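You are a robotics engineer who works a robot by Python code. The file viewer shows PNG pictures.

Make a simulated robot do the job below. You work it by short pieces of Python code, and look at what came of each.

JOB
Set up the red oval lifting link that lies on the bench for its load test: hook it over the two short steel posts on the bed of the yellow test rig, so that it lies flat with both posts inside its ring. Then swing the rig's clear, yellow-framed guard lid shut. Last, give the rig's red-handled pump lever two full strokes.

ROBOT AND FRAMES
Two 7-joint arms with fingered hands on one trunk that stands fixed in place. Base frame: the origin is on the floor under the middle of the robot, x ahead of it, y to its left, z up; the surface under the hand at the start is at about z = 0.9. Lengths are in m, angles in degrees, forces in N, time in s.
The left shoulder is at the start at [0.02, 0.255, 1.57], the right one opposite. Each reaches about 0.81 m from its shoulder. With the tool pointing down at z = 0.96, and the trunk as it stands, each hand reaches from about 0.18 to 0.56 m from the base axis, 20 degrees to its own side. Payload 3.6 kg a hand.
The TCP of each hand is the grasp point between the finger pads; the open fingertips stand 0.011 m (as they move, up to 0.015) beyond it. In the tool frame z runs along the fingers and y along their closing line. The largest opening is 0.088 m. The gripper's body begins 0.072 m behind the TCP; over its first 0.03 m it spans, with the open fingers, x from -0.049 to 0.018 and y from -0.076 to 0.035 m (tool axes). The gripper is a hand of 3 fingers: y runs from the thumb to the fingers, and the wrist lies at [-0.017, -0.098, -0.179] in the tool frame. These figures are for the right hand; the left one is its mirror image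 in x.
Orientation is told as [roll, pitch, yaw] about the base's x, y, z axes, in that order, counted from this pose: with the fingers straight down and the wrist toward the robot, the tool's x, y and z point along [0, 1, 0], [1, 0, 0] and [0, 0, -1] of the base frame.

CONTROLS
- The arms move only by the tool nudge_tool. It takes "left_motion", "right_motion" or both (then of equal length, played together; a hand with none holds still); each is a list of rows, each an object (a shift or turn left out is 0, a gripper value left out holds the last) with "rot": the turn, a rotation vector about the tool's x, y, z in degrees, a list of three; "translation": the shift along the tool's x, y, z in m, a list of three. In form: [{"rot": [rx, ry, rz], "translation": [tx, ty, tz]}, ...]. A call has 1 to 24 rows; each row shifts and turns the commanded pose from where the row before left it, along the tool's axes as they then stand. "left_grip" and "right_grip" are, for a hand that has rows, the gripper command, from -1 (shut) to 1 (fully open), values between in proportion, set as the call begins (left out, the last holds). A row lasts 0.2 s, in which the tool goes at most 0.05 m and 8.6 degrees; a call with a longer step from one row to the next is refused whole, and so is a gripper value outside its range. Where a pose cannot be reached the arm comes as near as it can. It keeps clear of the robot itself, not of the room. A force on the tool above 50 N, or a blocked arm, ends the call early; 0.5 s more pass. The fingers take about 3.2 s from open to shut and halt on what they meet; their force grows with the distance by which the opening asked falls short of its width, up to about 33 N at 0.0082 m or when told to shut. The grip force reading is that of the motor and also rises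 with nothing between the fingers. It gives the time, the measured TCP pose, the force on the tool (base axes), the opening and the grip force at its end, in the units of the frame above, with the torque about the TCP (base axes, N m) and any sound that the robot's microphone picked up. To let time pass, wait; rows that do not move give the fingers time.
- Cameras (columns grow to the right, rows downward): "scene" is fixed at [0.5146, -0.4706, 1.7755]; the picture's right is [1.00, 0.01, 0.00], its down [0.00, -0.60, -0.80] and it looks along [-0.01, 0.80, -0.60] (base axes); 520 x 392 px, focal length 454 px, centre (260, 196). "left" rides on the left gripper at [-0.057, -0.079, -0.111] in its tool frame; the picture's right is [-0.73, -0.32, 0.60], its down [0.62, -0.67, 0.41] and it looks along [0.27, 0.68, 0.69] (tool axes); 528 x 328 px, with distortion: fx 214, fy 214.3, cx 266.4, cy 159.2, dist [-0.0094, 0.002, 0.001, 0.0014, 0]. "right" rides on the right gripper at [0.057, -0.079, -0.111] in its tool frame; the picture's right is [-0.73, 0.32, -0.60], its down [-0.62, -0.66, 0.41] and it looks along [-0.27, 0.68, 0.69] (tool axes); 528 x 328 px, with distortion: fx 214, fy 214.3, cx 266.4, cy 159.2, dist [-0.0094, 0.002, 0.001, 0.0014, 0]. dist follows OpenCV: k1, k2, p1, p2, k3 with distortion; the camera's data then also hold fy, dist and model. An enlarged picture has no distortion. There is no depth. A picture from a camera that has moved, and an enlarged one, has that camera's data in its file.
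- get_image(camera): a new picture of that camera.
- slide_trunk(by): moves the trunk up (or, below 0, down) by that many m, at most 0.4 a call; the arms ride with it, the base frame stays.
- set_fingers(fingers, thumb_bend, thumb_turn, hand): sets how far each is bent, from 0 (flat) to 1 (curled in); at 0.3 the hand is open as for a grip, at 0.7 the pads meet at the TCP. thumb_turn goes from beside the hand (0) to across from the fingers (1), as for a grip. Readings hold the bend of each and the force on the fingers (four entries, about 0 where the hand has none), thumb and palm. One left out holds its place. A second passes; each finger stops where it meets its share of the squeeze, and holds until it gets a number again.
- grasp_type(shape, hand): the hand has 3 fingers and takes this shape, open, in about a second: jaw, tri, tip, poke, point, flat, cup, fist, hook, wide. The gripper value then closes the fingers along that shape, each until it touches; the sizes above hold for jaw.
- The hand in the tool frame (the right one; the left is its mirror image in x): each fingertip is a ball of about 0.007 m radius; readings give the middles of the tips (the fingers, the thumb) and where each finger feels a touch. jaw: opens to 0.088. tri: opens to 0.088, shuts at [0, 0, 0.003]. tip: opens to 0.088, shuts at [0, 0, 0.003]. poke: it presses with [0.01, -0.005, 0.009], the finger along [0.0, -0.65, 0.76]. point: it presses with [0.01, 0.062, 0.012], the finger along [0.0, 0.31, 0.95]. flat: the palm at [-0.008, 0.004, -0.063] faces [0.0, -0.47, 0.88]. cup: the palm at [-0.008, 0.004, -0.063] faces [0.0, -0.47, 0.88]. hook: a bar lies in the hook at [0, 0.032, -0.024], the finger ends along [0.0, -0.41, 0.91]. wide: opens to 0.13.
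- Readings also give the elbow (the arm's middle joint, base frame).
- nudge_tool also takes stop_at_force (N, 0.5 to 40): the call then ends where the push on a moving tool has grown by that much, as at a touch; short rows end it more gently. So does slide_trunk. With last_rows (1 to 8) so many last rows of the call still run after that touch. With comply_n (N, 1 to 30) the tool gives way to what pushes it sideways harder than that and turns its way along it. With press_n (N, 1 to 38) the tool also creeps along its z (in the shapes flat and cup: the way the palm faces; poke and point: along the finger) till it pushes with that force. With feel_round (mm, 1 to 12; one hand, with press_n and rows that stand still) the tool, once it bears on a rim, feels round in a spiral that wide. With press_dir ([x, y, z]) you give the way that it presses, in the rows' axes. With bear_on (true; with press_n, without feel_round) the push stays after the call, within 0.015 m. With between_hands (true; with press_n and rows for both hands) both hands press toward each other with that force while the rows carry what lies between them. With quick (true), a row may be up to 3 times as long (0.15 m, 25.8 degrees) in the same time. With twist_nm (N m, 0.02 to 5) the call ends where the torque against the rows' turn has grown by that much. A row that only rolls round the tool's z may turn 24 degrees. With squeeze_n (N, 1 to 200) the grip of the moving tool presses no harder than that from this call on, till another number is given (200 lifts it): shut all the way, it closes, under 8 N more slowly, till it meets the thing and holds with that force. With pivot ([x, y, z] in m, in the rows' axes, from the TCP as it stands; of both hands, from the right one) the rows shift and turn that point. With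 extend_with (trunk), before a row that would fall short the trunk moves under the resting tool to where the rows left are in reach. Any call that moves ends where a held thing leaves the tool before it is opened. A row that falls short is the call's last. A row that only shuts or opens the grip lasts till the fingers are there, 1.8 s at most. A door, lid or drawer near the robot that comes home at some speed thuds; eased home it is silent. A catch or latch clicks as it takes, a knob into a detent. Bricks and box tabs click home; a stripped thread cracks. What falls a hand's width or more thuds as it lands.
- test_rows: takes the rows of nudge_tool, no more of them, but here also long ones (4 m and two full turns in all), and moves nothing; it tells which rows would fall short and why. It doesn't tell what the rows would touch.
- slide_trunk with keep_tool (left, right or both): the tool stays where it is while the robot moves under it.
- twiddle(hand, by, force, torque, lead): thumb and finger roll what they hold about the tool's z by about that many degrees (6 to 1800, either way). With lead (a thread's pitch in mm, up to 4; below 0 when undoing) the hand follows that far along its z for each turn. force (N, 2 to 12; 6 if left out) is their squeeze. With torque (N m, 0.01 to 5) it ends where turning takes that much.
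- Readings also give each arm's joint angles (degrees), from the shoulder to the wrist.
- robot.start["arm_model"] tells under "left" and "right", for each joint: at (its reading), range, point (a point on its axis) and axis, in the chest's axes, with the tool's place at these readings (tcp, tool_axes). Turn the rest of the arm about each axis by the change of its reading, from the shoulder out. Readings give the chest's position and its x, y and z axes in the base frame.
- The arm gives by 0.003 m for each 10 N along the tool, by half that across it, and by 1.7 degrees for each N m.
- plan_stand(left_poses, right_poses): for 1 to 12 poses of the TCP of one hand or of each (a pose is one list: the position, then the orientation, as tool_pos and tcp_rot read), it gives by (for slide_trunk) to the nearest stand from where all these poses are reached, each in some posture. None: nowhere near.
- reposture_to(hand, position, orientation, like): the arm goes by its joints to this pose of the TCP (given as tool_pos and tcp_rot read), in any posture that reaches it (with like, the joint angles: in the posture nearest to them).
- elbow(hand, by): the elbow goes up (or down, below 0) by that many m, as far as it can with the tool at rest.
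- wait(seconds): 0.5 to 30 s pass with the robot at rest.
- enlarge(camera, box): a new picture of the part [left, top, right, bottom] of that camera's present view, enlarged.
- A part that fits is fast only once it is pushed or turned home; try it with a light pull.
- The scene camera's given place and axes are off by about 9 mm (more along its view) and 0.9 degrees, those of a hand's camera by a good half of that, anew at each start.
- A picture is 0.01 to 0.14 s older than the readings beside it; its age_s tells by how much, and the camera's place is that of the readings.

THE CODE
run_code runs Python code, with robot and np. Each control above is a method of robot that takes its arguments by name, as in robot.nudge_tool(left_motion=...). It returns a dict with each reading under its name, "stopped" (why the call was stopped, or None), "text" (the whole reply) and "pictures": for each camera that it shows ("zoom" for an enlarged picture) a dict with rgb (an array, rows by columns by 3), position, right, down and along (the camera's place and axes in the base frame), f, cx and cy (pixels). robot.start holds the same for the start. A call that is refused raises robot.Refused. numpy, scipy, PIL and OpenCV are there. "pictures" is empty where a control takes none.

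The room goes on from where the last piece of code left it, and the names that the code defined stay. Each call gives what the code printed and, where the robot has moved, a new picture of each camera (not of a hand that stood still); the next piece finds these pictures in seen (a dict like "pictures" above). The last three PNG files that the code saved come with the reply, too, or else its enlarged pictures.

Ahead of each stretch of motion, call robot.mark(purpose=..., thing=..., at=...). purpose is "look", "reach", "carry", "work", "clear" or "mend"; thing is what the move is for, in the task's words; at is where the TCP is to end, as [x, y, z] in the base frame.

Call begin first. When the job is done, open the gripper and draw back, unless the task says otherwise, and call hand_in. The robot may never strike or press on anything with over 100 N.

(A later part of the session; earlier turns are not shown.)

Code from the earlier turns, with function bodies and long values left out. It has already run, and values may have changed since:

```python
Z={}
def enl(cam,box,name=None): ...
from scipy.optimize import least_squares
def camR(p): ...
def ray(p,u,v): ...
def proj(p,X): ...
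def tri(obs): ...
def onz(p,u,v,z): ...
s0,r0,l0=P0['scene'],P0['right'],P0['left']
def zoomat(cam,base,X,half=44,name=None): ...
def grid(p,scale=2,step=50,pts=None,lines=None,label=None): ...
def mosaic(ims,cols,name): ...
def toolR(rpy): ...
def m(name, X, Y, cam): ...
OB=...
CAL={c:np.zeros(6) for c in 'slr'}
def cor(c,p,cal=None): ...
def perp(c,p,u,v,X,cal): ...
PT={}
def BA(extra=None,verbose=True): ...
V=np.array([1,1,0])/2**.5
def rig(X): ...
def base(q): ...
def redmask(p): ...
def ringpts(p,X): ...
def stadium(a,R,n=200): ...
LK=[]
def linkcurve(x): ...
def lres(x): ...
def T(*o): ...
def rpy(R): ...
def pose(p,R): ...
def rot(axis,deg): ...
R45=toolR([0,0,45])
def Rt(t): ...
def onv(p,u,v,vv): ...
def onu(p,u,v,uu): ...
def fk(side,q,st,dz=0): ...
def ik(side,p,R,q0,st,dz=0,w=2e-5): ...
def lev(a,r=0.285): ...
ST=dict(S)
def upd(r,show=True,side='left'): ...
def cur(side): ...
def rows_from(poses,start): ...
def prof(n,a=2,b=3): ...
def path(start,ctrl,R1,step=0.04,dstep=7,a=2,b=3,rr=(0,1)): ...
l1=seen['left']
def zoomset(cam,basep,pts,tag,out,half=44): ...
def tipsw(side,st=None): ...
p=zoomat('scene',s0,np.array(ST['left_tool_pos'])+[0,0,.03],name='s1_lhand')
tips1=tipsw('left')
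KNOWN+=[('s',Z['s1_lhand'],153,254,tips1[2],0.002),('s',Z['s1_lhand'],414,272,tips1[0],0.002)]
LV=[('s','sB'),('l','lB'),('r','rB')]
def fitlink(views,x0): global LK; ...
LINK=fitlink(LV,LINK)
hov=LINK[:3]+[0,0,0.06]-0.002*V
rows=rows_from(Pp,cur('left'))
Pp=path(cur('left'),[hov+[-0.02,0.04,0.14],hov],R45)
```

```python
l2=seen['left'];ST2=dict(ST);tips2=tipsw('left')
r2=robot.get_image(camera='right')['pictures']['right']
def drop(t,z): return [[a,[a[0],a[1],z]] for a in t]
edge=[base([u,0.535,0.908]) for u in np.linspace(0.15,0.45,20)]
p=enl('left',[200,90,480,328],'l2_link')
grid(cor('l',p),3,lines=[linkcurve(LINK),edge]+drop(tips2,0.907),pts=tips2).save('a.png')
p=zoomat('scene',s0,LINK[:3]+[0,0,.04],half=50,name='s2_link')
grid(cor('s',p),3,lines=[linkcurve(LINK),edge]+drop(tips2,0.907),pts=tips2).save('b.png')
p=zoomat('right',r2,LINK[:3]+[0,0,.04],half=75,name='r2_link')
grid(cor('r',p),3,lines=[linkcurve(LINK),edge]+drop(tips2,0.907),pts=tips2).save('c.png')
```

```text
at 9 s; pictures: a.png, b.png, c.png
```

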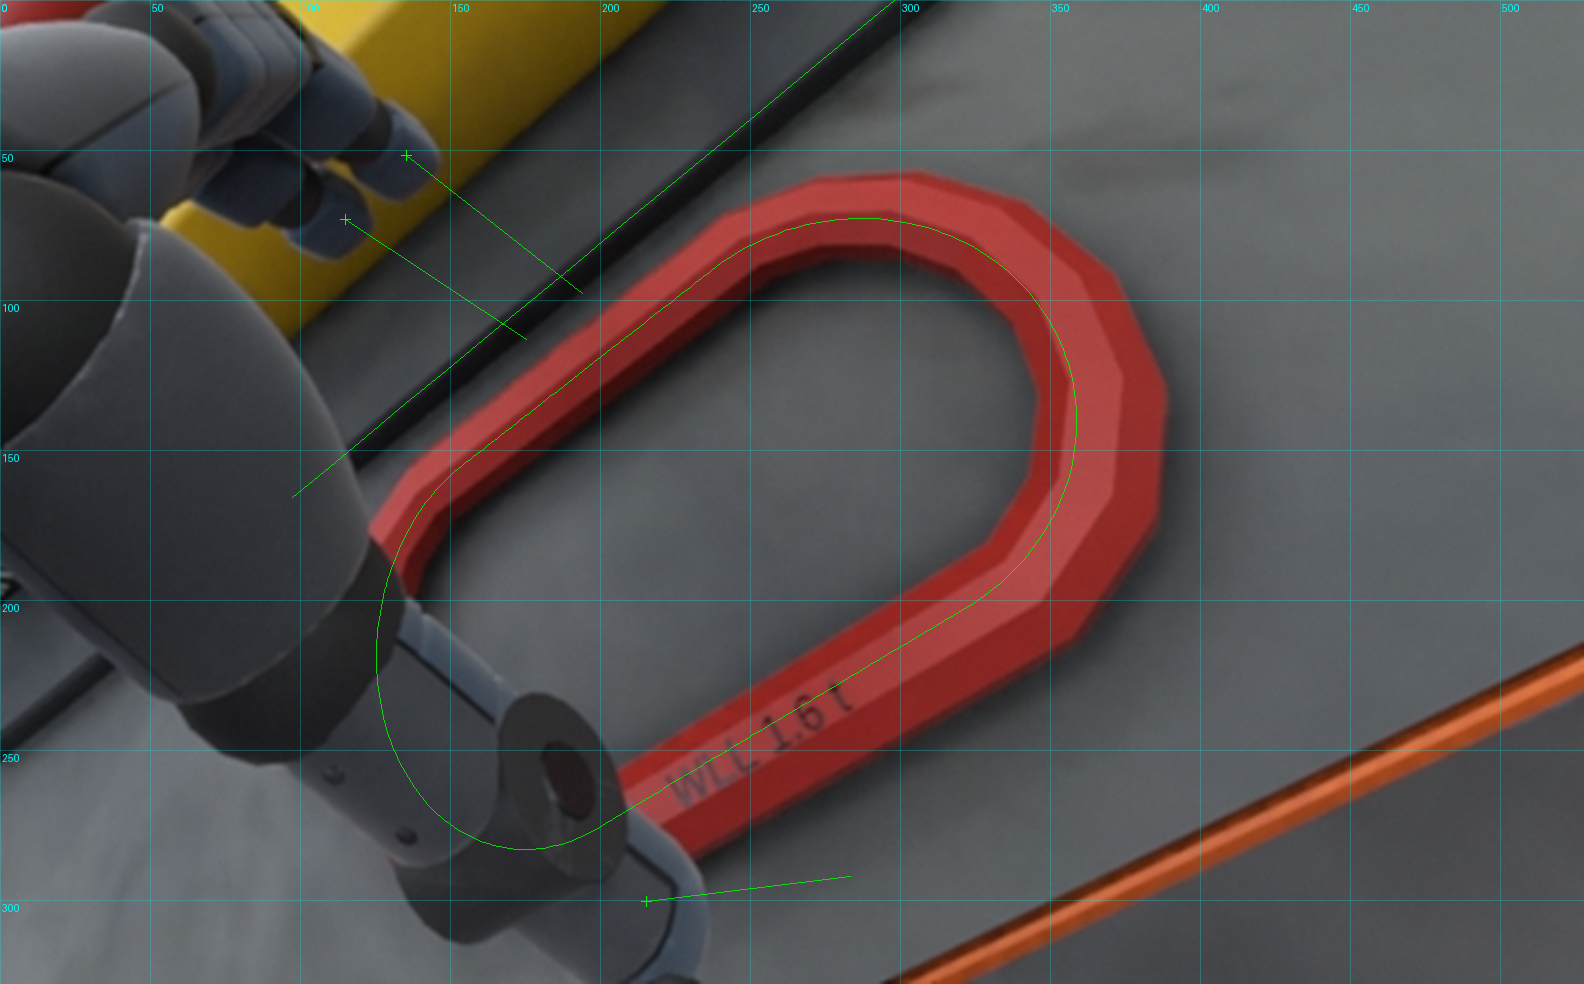

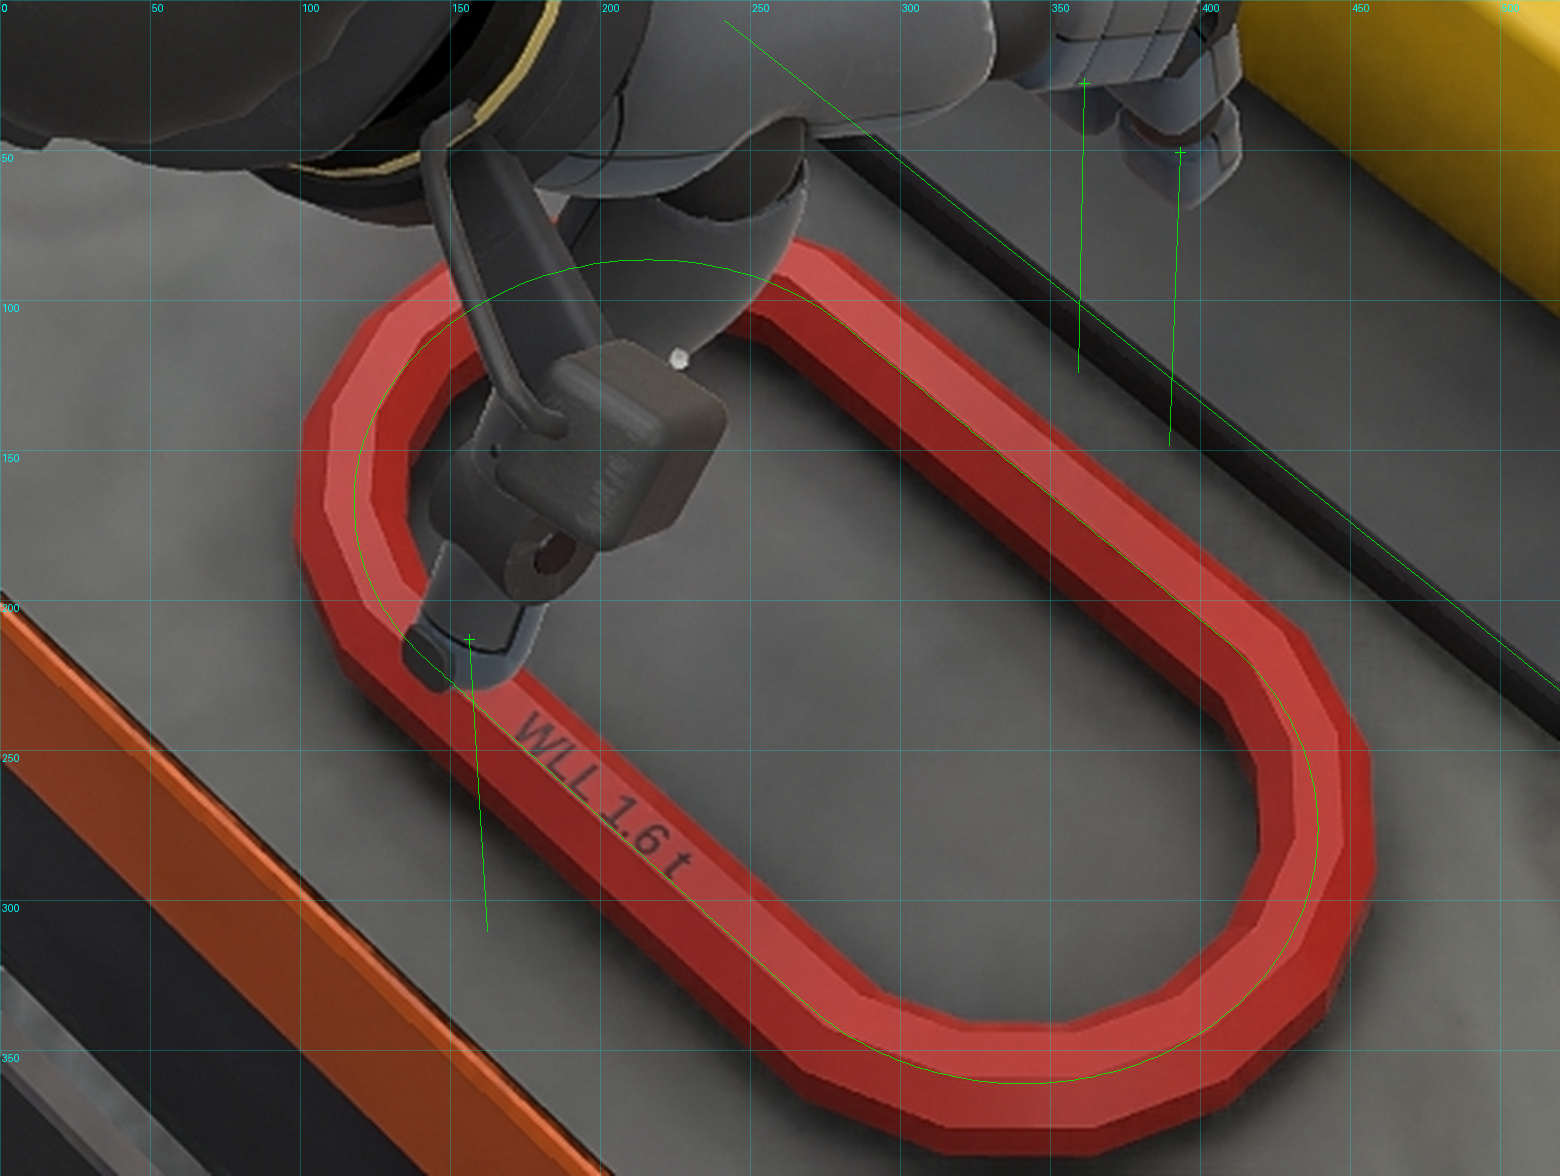

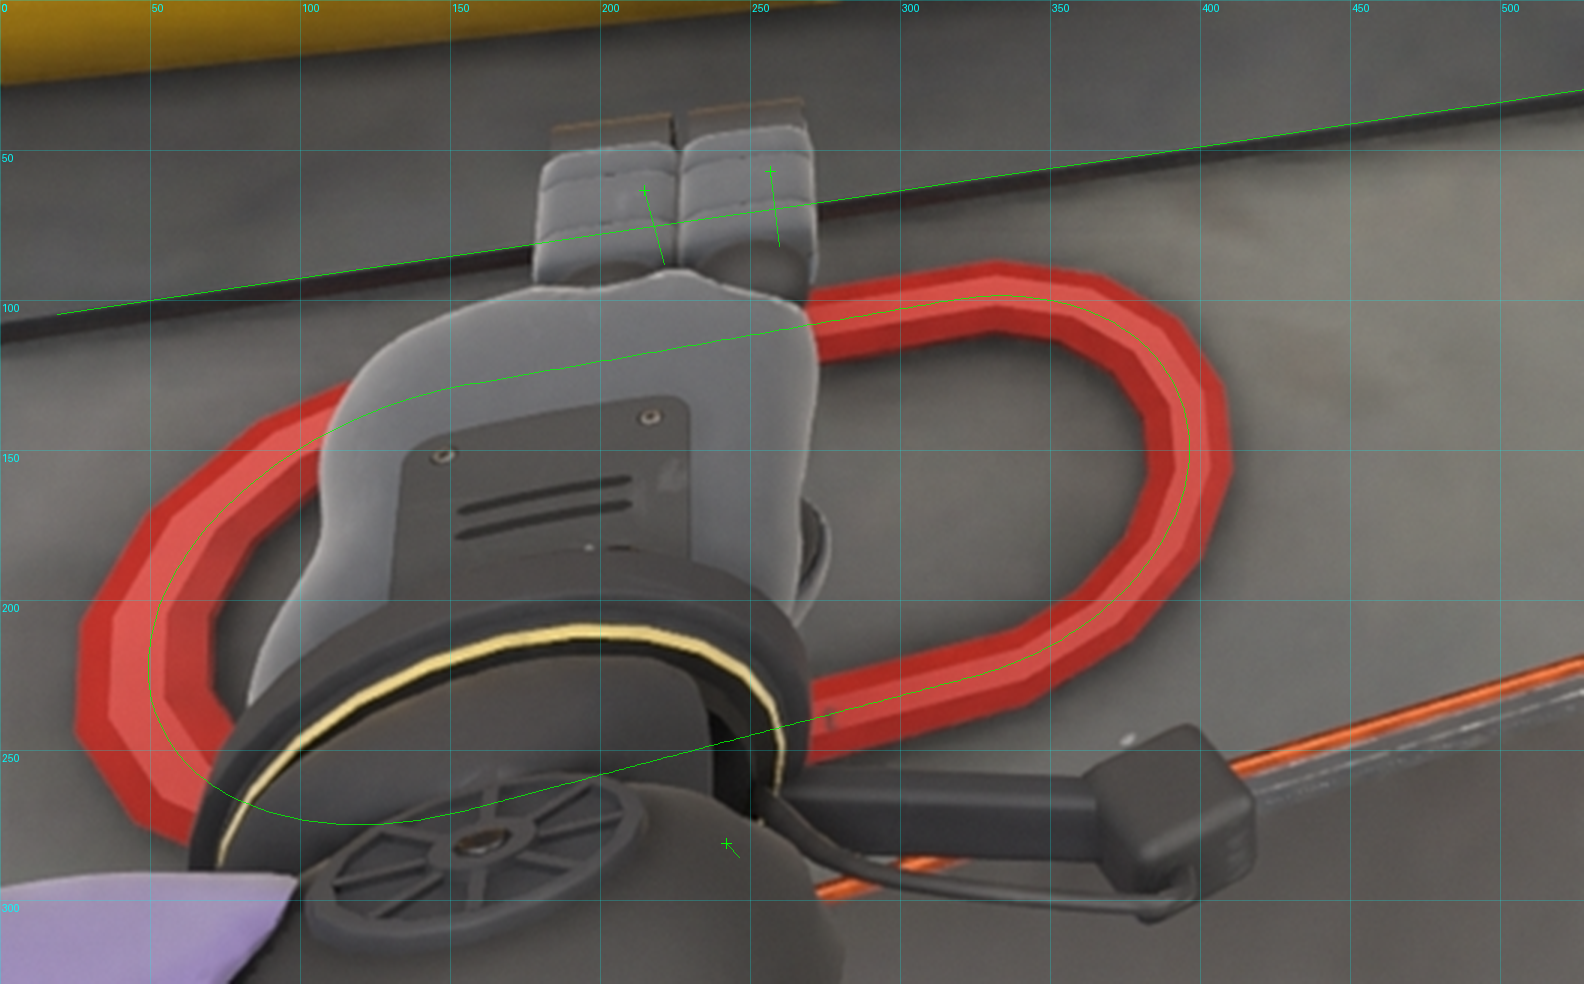

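```python
KNOWN+=[('l',Z['l2_link'],133.5,52.5,tips2[0],0.001),('l',Z['l2_link'],112,73,tips2[1],0.001),('s',Z['s2_link'],393,51,tips2[0],0.002),('s',Z['s2_link'],158,212,tips2[2],0.002)]
RP=[(c,Z[n],ringpts(cor(c,Z[n]),LINK[:3])[::5]) for c,n in LV]
uv=np.array([(410,466),(560,345),(720,218),(810,179),(920,172),(1022,202),(1112,271),(1165,385),(1158,520),(1078,636),(900,742),(720,846),(630,764),(800,658),(988,542),(1030,476),(1037,392),(1010,320),(955,276),(890,260),(820,262),(755,287),(600,408),(450,530)])/3
RP.append(('l',Z['l2_link'],uv))
RPc=[(c,p,np.array([ray(p,*a)[1] for a in uv])@camR(cor(c,p,{c:np.zeros(6)}))) for c,p,uv in RP]
OB['link']=[];PT['link']=LINK[:3].copy();OB['lsz']=[];PT['lsz']=LINK[4:].copy()
def extra(cal,pt):
    C=linkcurve(np.concatenate([pt['link'],[-np.pi/4],pt['lsz']]));r=[]
    for i,(c,p,Dc) in enumerate(RPc):
        q=cor(c,p,cal);D=Dc@camR(q).T;w=C-q['position']
        r+=list((np.sqrt(((w**2).sum(1)[None]-(D@w.T)**2).min(1))-pt['lsz'][2])/(0.001 if i==len(RPc)-1 else 0.002))
    return r
BA(extra,verbose=False);print(CAL)
for k in PT: print(k,PT[k],rig(PT[k]))
print(rig(ST['left_tool_pos']),rig(tips2))
for u,v in((880,3),(600,243),(352,452)): print(rig(onz(cor('l',Z['l2_link']),u/3,v/3,0.908)))
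for u,v in((932,3),(600,272),(362,470)): print(rig(onz(cor('l',Z['l2_link']),u/3,v/3,0.900)))
```

```text
{'s': array([ 0.0022, -0.0042, -0.0175, -0.0146, -0.0061,  0.0018]), 'l': array([-0.0014,  0.0043,  0.0039,  0.006 , -0.0006, -0.0027]), 'r': array([ 0.0035,  0.0003,  0.0043, -0.0014,  0.005 ,  0.0058])}
post1 [0.4406 0.5551 0.9981] [-0.081   0.704   0.9981]
post2 [0.5113 0.4839 1.0057] [0.0193 0.7037 1.0057]
boltFR [0.7659 0.0102 0.9142] [0.5344 0.5488 0.9142]
boltBR [0.9852 0.2283 0.9141] [0.5352 0.8581 0.9141]
boltFL [0.1788 0.6003 0.9142] [-0.2981  0.5509  0.9142]
boltBL [0.398  0.8185 0.9142] [-0.2973  0.8602  0.9142]
piston [0.83   0.1789 1.0593] [0.4604 0.7134 1.0593]
wallR [0.8271 0.3468 1.0567] [0.3396 0.8301 1.0567]
Ntr [0.7871 0.4054 1.1853] [0.27   0.8432 1.1853]
Nbr [0.7871 0.4051 1.1503] [0.2701 0.843  1.1503]
tip [0.6571 0.0068 1.2856] [0.4598 0.4694 1.2856]
valveH [0.7807 0.0303 0.9575] [0.5306 0.5734 0.9575]
lidTR [0.6925 0.5204 1.3018] [0.1216 0.8576 1.3018]
beamL [0.4835 1.0244 1.0418] [-0.3825  1.0663  1.0418]
labelTR [0.475  0.3494 0.9748] [0.0888 0.583  0.9748]
labelTL [0.3052 0.5194 0.9752] [-0.1514  0.5831  0.9752]
lidTL [0.4343 0.7882 1.2995] [-0.2503  0.8645  1.2995]
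link [0.5036 0.1505 0.9072] [0.2497 0.4625 0.9072]
lsz [0.0402 0.0436 0.0086] [-0.0024  0.0593  0.0086]
[0.2477 0.4615 0.9691] [[0.2577 0.5263 0.9756]
 [0.2383 0.5262 0.9744]
 [0.2476 0.3955 0.9754]]
[0.3556 0.5375 0.908 ]
[0.2694 0.5354 0.908 ]
[0.1771 0.5342 0.908 ]
[0.3648 0.5343 0.9   ]
[0.2637 0.5347 0.9   ]
[0.1729 0.5335 0.9   ]
at 9 s; pictures: none, as the robot has not moved
```

```python
G=base([0.2497,0.4590,0.9065])
robot.mark(purpose='reach',thing='red oval lifting link',at=G.tolist())
Pp=path(cur('left'),[G+[0,0,0.03],G],R45,step=0.008,a=0,b=2)
r=upd(robot.nudge_tool(left_motion=rows_from(Pp,cur('left')),stop_at_force=5))
print(rig(ST['left_tool_pos']),rig(tipsw('left')))
p=enl('left',[200,60,480,328],'l3_link')
grid(cor('l',p),2,step=0,pts=tipsw('left')).save('a.png')
p=zoomat('scene',s0,LINK[:3]+[0,0,.02],half=50,name='s3_link')
grid(cor('s',p),2,step=0,pts=tipsw('left')).save('b.png')
```

```text
t: 12.4
left_tool_pos: [0.5019, 0.148, 0.912]
left_tcp_rot: [0.0, -0.4, 44.9]
left_contact_force: [0.0, -0.1, 0.3]
left_wrist_torque: [0.02, 0.0, 0.02]
left_width: 0.1153
left_finger_force: 0.0
left_shape: wide
left_bend: [0.2, 0.0, 1.0]
left_finger forces: [0.2, 0.1, 0.0, 0.0, 0.1, 0.0]
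left_fingertips: [[-0.0099, 0.0648, -0.0061], [0.0095, 0.0647, -0.005], [0.0, -0.066, -0.0066]]
left_joint angles: [37.4, 13.2, -60.4, 77.3, -0.1, -91.5, 96.3]
left_elbow: [0.2218, 0.301, 1.1286]
left joints allow a turn about the tool's z of: [100.0, -60.0]
trunk travel left (down, up): [-0.511, 0.246]
chest position: [0.0117, -0.0001, 1.3693]
chest axes: [[0.9997, 0.0, -0.0236], [0.0, 1.0, -0.0004], [0.0236, 0.0004, 0.9997]]
stopped in row 9 (left hand): the force on the tool changed by as much as was asked; the commanded pose now lies on the row's line, as far along as the tool got
[0.2502 0.4595 0.912 ] [[0.2603 0.5243 0.9186]
 [0.2409 0.5242 0.9175]
 [0.2501 0.3935 0.9181]]
at 12 s; pictures: scene, left, l3_link.png, a.png, b.png
```

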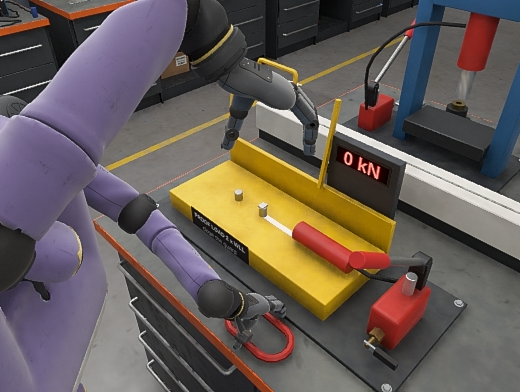

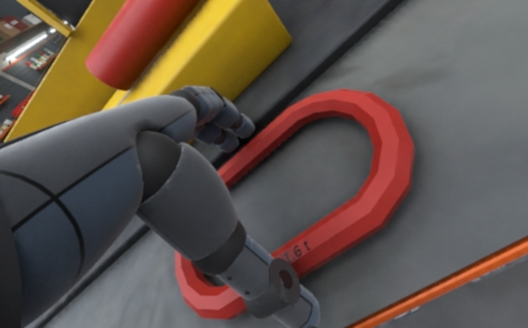

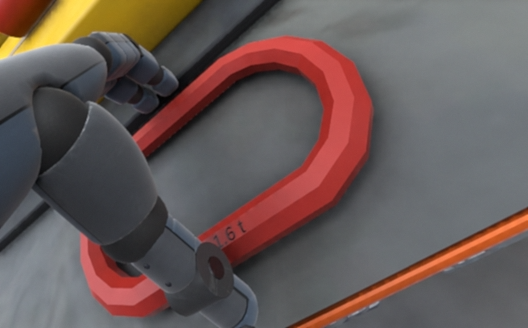

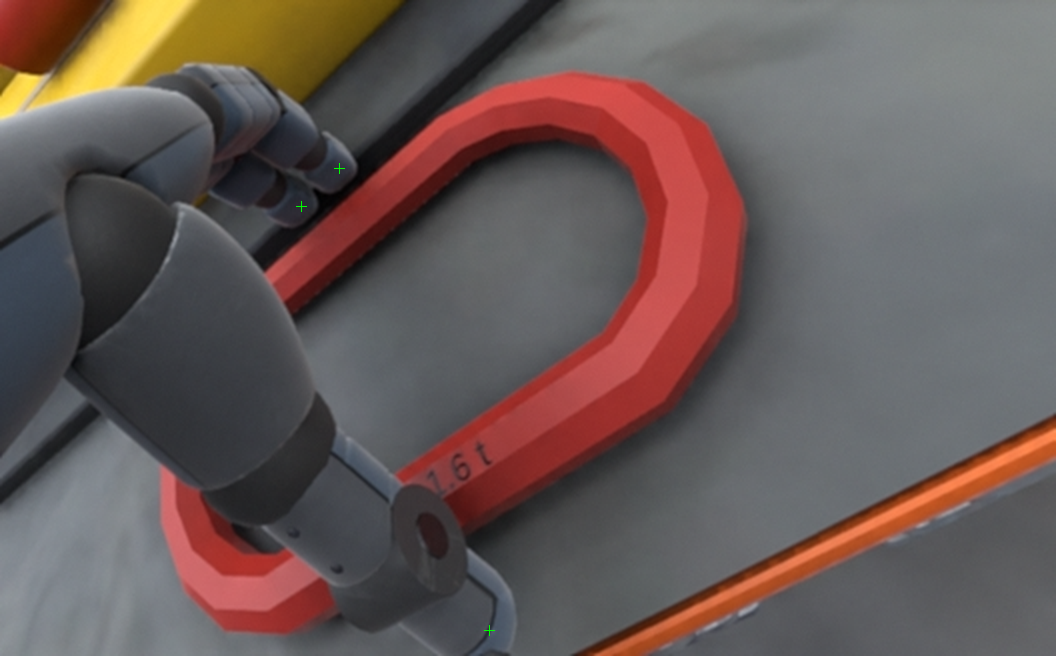

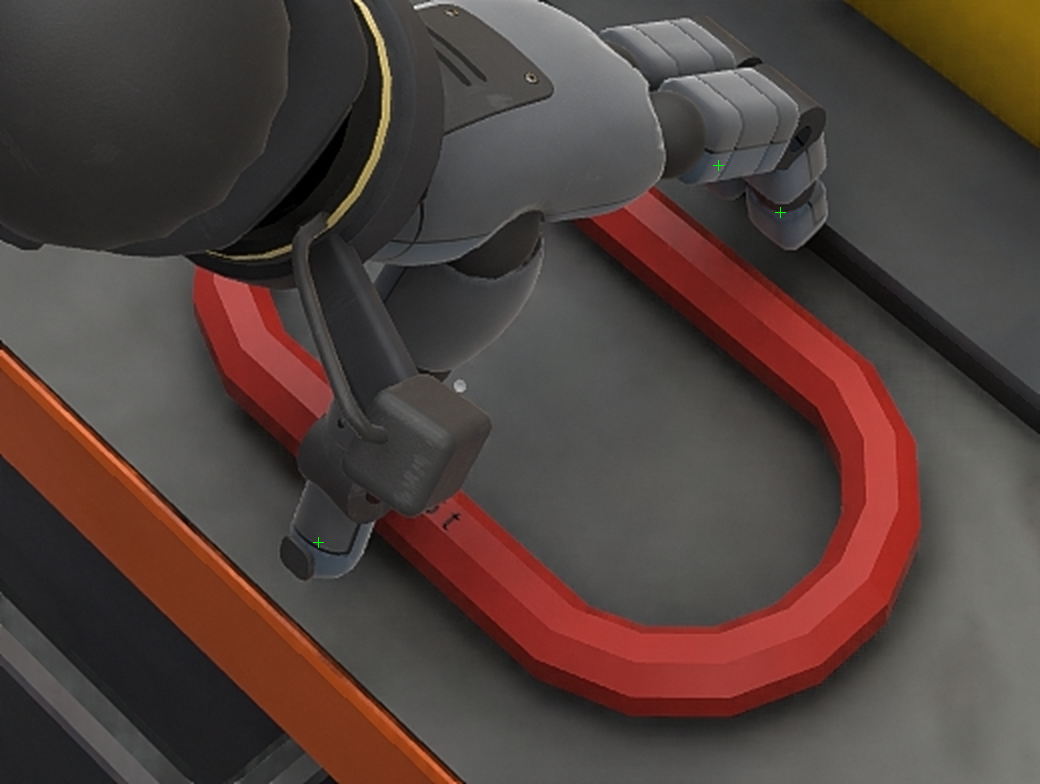

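```python
p0,Rc=cur('left')
G=base([0.2497,0.4588,0.9065])
Pp=[(p0-0.0007*V,Rc),(0.5*(p0+G)-0.0004*V,R45),(G,R45)]
r=upd(robot.nudge_tool(left_motion=rows_from(Pp,cur('left')),left_grip=0.69,stop_at_force=7))
print(rig(ST['left_tool_pos']),rig(tipsw('left')))
p=zoomat('scene',s0,LINK[:3]+[0,0,.02],half=50,name='s3_link')
grid(cor('s',p),2,step=0,pts=tipsw('left')).save('b.png')
```

```text
t: 13.9
left_tool_pos: [0.5003, 0.1475, 0.9062]
left_tcp_rot: [0.0, 0.6, 45.4]
left_contact_force: [0.2, -0.4, 1.4]
left_wrist_torque: [0.0, -0.01, 0.01]
left_width: 0.1102
left_finger_force: 1.7
left_shape: wide
left_bend: [0.23, 0.0, 1.0]
left_finger forces: [0.5, 0.6, 0.0, 0.0, 1.2, 0.1]
left_fingertips: [[-0.0099, 0.0621, -0.0028], [0.0098, 0.0626, -0.0032], [-0.0009, -0.0606, -0.0048]]
left_touch: [[-0.0105, 0.0538, -0.0116], [0.0095, 0.0543, -0.012], [-0.0005, -0.0519, -0.0107]]
left_joint angles: [36.9, 13.0, -59.9, 76.5, 0.4, -90.7, 96.4]
left_elbow: [0.2191, 0.2979, 1.127]
left joints allow a turn about the tool's z of: [90.0, -60.0]
trunk travel left (down, up): [-0.511, 0.246]
chest position: [0.0114, -0.0003, 1.3693]
chest axes: [[0.9997, 0.0, -0.0234], [0.0, 1.0, -0.0002], [0.0234, 0.0002, 0.9997]]
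[0.2495 0.4581 0.9062] [[0.2589 0.5203 0.9083]
 [0.2392 0.5206 0.9087]
 [0.2508 0.3975 0.9116]]
at 14 s; pictures: scene, left, b.png
```

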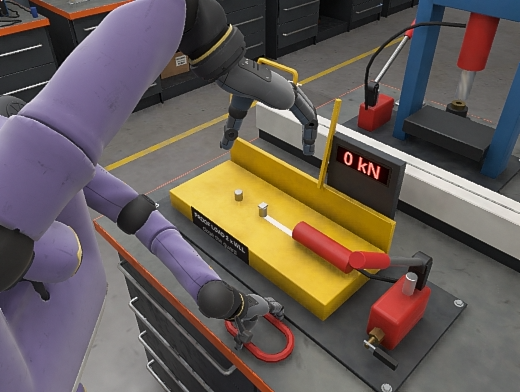

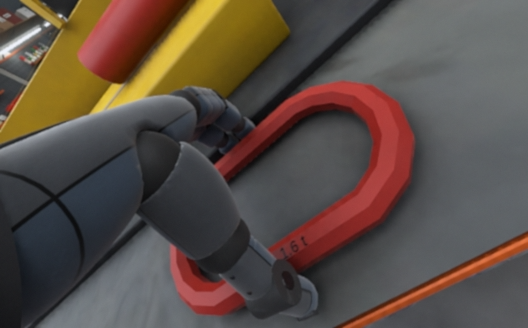

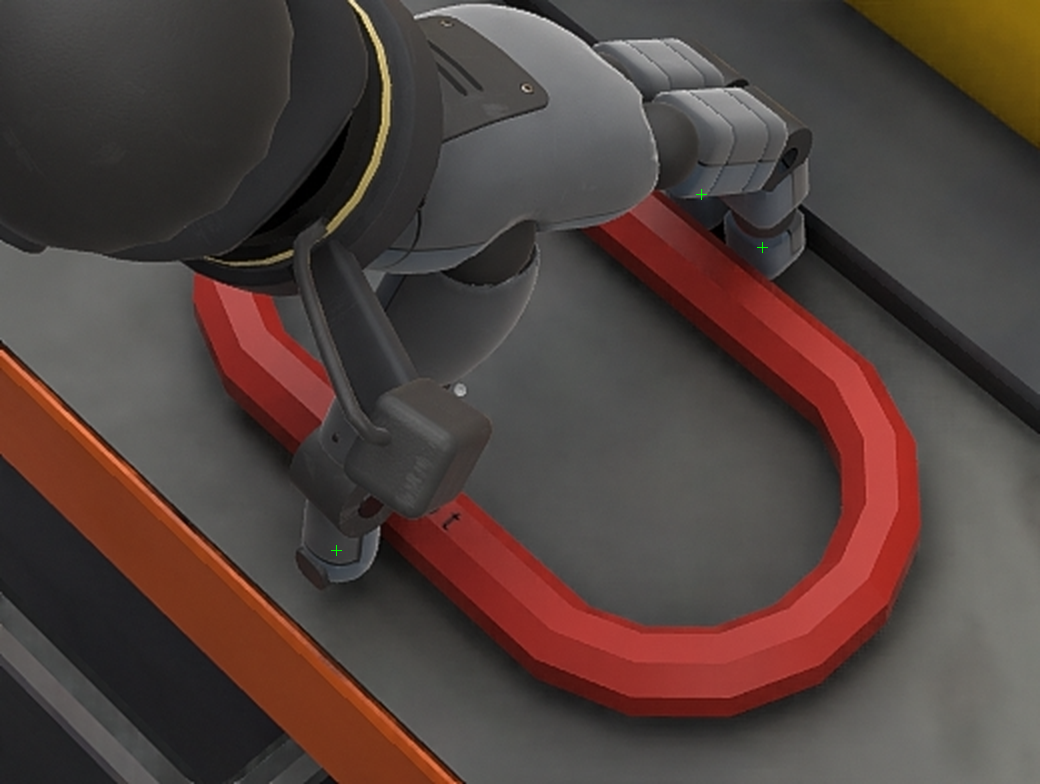

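```python
r=upd(robot.nudge_tool(left_motion=[{}],left_grip=-1,squeeze_n=25))
print(rig(ST['left_tool_pos']),rig(tipsw('left')))
p=zoomat('scene',s0,LINK[:3]+[0,0,.02],half=50,name='s3_link')
grid(cor('s',p),2,step=0,pts=tipsw('left')).save('b.png')
```

```text
t: 14.7
left_tool_pos: [0.499, 0.1481, 0.9063]
left_tcp_rot: [0.0, 0.8, 45.4]
left_contact_force: [-1.0, 0.1, 2.2]
left_mean force: [0.3, 0.07, 2.21]
left_wrist_torque: [-0.03, 0.05, 0.0]
left_width: 0.1093
left_finger_force: 25.0
left_shape: wide
left_bend: [0.24, 0.0, 1.0]
left_finger forces: [11.4, 12.6, 0.1, 0.0, 24.4, 0.0]
left_fingertips: [[-0.0105, 0.0597, -0.0025], [0.0097, 0.0595, -0.0035], [-0.0001, -0.0581, -0.0034]]
left_touch: [[-0.0098, 0.055, -0.0092], [0.0102, 0.0551, -0.0085], [-0.0004, -0.0508, -0.0106]]
left_joint angles: [36.9, 13.0, -59.8, 76.6, 0.6, -90.8, 96.3]
left_elbow: [0.2221, 0.3006, 1.1286]
left joints allow a turn about the tool's z of: [90.0, -60.0]
trunk travel left (down, up): [-0.511, 0.246]
chest position: [0.0105, 0.0002, 1.3708]
chest axes: [[0.9997, 0.0, -0.0232], [0.0, 1.0, -0.0004], [0.0232, 0.0004, 0.9997]]
[0.2481 0.4576 0.9063] [[0.2582 0.5174 0.908 ]
 [0.238  0.517  0.909 ]
 [0.2486 0.3995 0.9105]]
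at 15 s; pictures: scene, b.png
```

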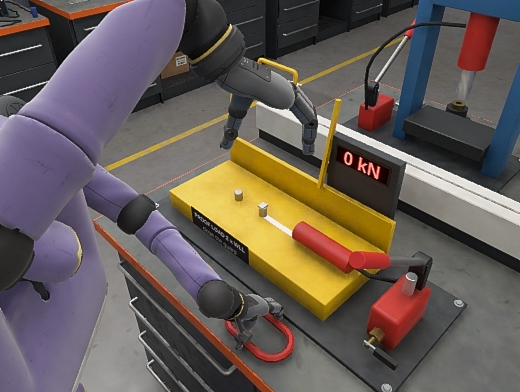

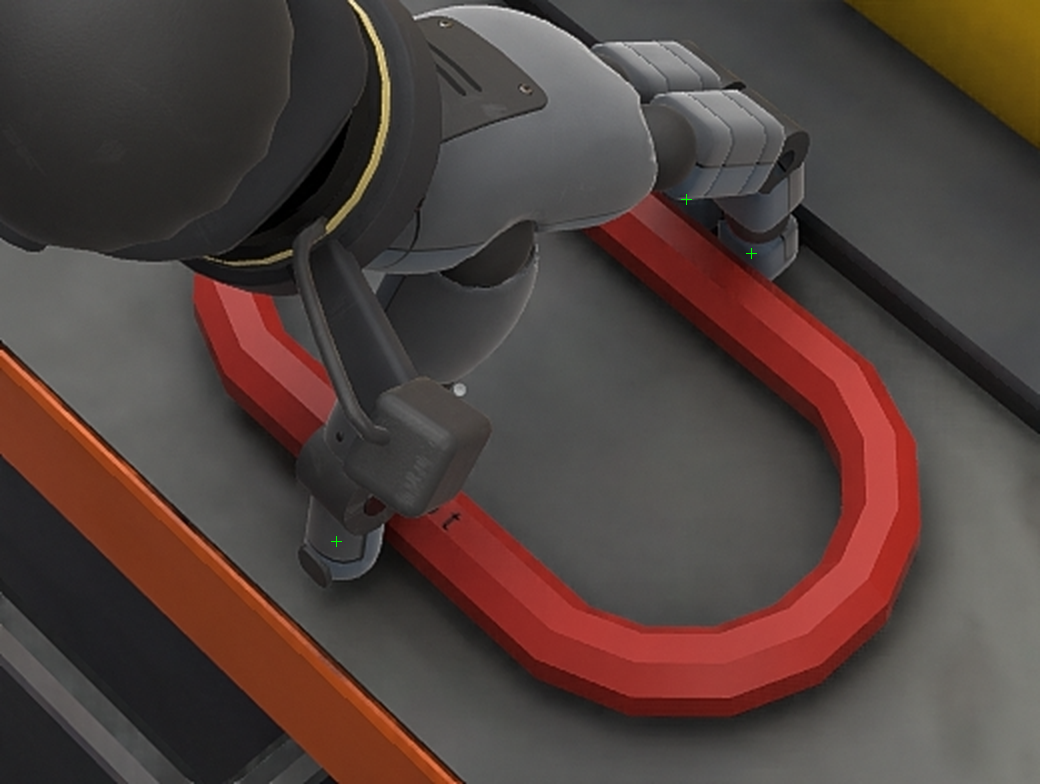

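```python
GR=cur('left');l4=robot.get_image(camera='left')['pictures']['left']
PL=0.5*(PT['post1']+PT['post2']);PL[2]=0.982
robot.mark(purpose='carry',thing='red oval lifting link',at=PL.tolist())
p0,Rc=cur('left')
Pp=[(p0+[0,0,z],Rc) for z in(0.003,0.009,0.018,0.028)]
r=upd(robot.nudge_tool(left_motion=rows_from(Pp,cur('left'))))
p=zoomat('scene',s0,LINK[:3]+[0,0,.04],half=50,name='s4_link')
grid(cor('s',p),2,step=0,pts=tipsw('left')).save('b.png')
mosaic([grid(l4,1.5),grid(r['pictures']['left'],1.5)],2,'a.png')
```

```text
t: 16.0
left_tool_pos: [0.5003, 0.1485, 0.9325]
left_tcp_rot: [0.1, 0.6, 45.5]
left_contact_force: [0.1, -0.6, -7.6]
left_wrist_torque: [0.04, 0.05, -0.02]
left_width: 0.1083
left_finger_force: 25.0
left_shape: wide
left_bend: [0.24, 0.0, 1.0]
left_finger forces: [12.5, 11.8, 0.0, 0.1, 23.2, 0.1]
left_fingertips: [[-0.0105, 0.0597, -0.0025], [0.0097, 0.0595, -0.0035], [-0.0012, -0.057, -0.0028]]
left_touch: [[-0.0096, 0.0547, -0.0091], [0.0106, 0.0544, -0.0086], [-0.0014, -0.0507, -0.0103]]
left_joint angles: [37.8, 14.0, -58.6, 81.3, 1.2, -95.2, 94.7]
left_elbow: [0.2248, 0.3072, 1.1322]
left joints allow a turn about the tool's z of: [170.0, -70.0]
trunk travel left (down, up): [-0.511, 0.246]
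chest position: [0.0121, 0.002, 1.3698]
chest axes: [[0.9997, 0.0, -0.0241], [0.0, 1.0, -0.0005], [0.0241, 0.0005, 0.9997]]
Traceback (most recent call last):
  File "code23", line 9, in <module>
    mosaic([grid(l4,1.5),grid(r['pictures']['left'],1.5)],2,'a.png')
                              ~~~~~~~~~~~~~^^^^^^^^
KeyError: 'left'
at 16 s; pictures: scene, left, b.png
```

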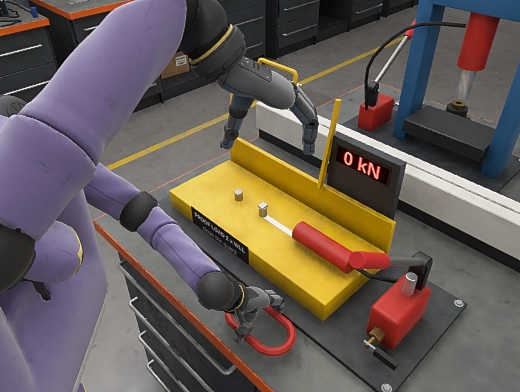

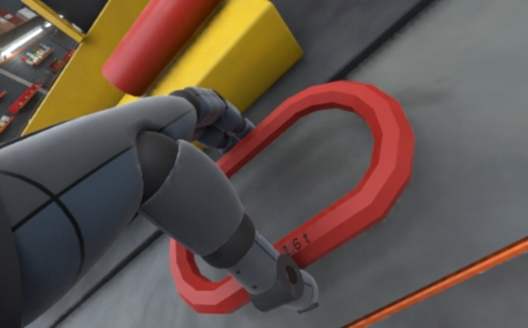

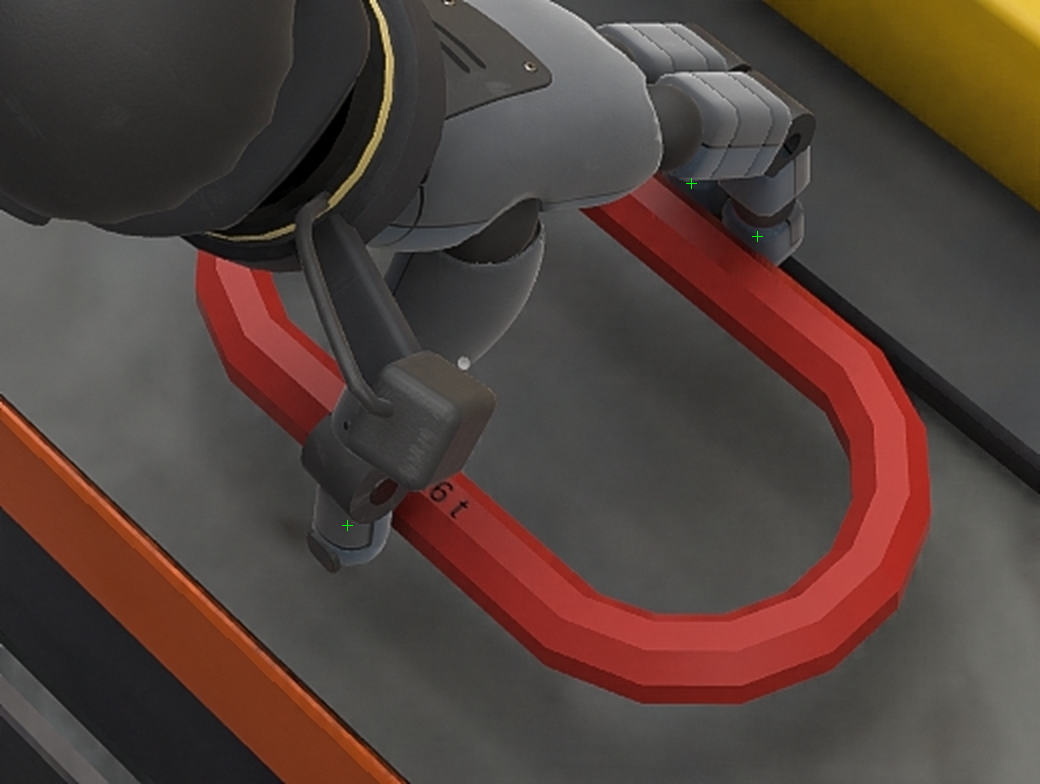

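```python
H=base([-0.031,0.701,1.03])
Pp=path(cur('left'),[base([0.23,0.46,1.07]),base([-0.031,0.66,1.09]),H],R45,step=0.035,a=2,b=3)
for p_,_ in Pp: print(rig(p_))
rows=rows_from(Pp,cur('left'));t=robot.test_rows(left_motion=rows)['text'];print(t)
if t.startswith('every row'):
    r=upd(robot.nudge_tool(left_motion=rows))
    print(rig(ST['left_tool_pos']))
    p=zoomat('scene',s0,H,half=50,name='s5_link')
    grid(cor('s',p),3,pts=list(tipsw('left'))+[PT['post1'],PT['post2']]).save('b.png')
    p=robot.enlarge(camera='left',box=[150,60,450,328])['pictures']['zoom'];Z['l5']=p
    grid(cor('l',p),3,pts=[PT['post1'],PT['post2']]).save('a.png')
```

```text
[0.247  0.4591 0.9439]
[0.2419 0.4608 0.9664]
[0.23   0.4669 0.9984]
[0.2127 0.4776 1.0263]
[0.1905 0.4927 1.0483]
[0.1653 0.5107 1.0637]
[0.1385 0.5304 1.0735]
[0.1111 0.5511 1.0788]
[0.0837 0.5723 1.081 ]
[0.0568 0.5941 1.0813]
[0.0306 0.6168 1.0794]
[0.006  0.6406 1.074 ]
[-0.0154  0.6656  1.0631]
[-0.0268  0.6843  1.0493]
[-0.0305  0.6959  1.037 ]
[-0.031  0.701  1.03 ]
every row is in reach
left fingertips at the last pose, as now bent (base frame): [[0.524, 0.552, 1.033], [0.51, 0.567, 1.033], [0.434, 0.476, 1.033]]
t: 20.2
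left_tool_pos: [0.4736, 0.5191, 1.0305]
left_tcp_rot: [-0.1, 0.0, 44.9]
left_contact_force: [0.4, -0.8, -8.4]
left_wrist_torque: [-0.01, 0.02, -0.03]
left_width: 0.1074
left_finger_force: 24.4
left_shape: wide
left_bend: [0.25, 0.0, 1.0]
left_finger forces: [11.0, 12.9, 0.0, 0.0, 22.9, 0.1]
left_fingertips: [[-0.0098, 0.0592, -0.0021], [0.01, 0.0599, -0.0022], [0.0, -0.0584, -0.0034]]
left_touch: [[-0.0098, 0.0544, -0.0075], [0.0099, 0.0539, -0.0082], [0.0013, -0.0517, -0.0109]]
left_joint angles: [23.1, 63.2, -30.0, 96.4, 30.1, -72.2, 70.1]
left_elbow: [0.1089, 0.5275, 1.2364]
left joints allow a turn about the tool's z of: [130.0, -120.0]
trunk travel left (down, up): [-0.511, 0.246]
chest position: [0.0126, 0.0035, 1.3693]
chest axes: [[0.9997, 0.0, -0.0237], [0.0, 1.0, -0.002], [0.0237, 0.002, 0.9997]]
[-0.0322  0.7019  1.0305]
at 20 s; pictures: scene, left, b.png, a.png
```

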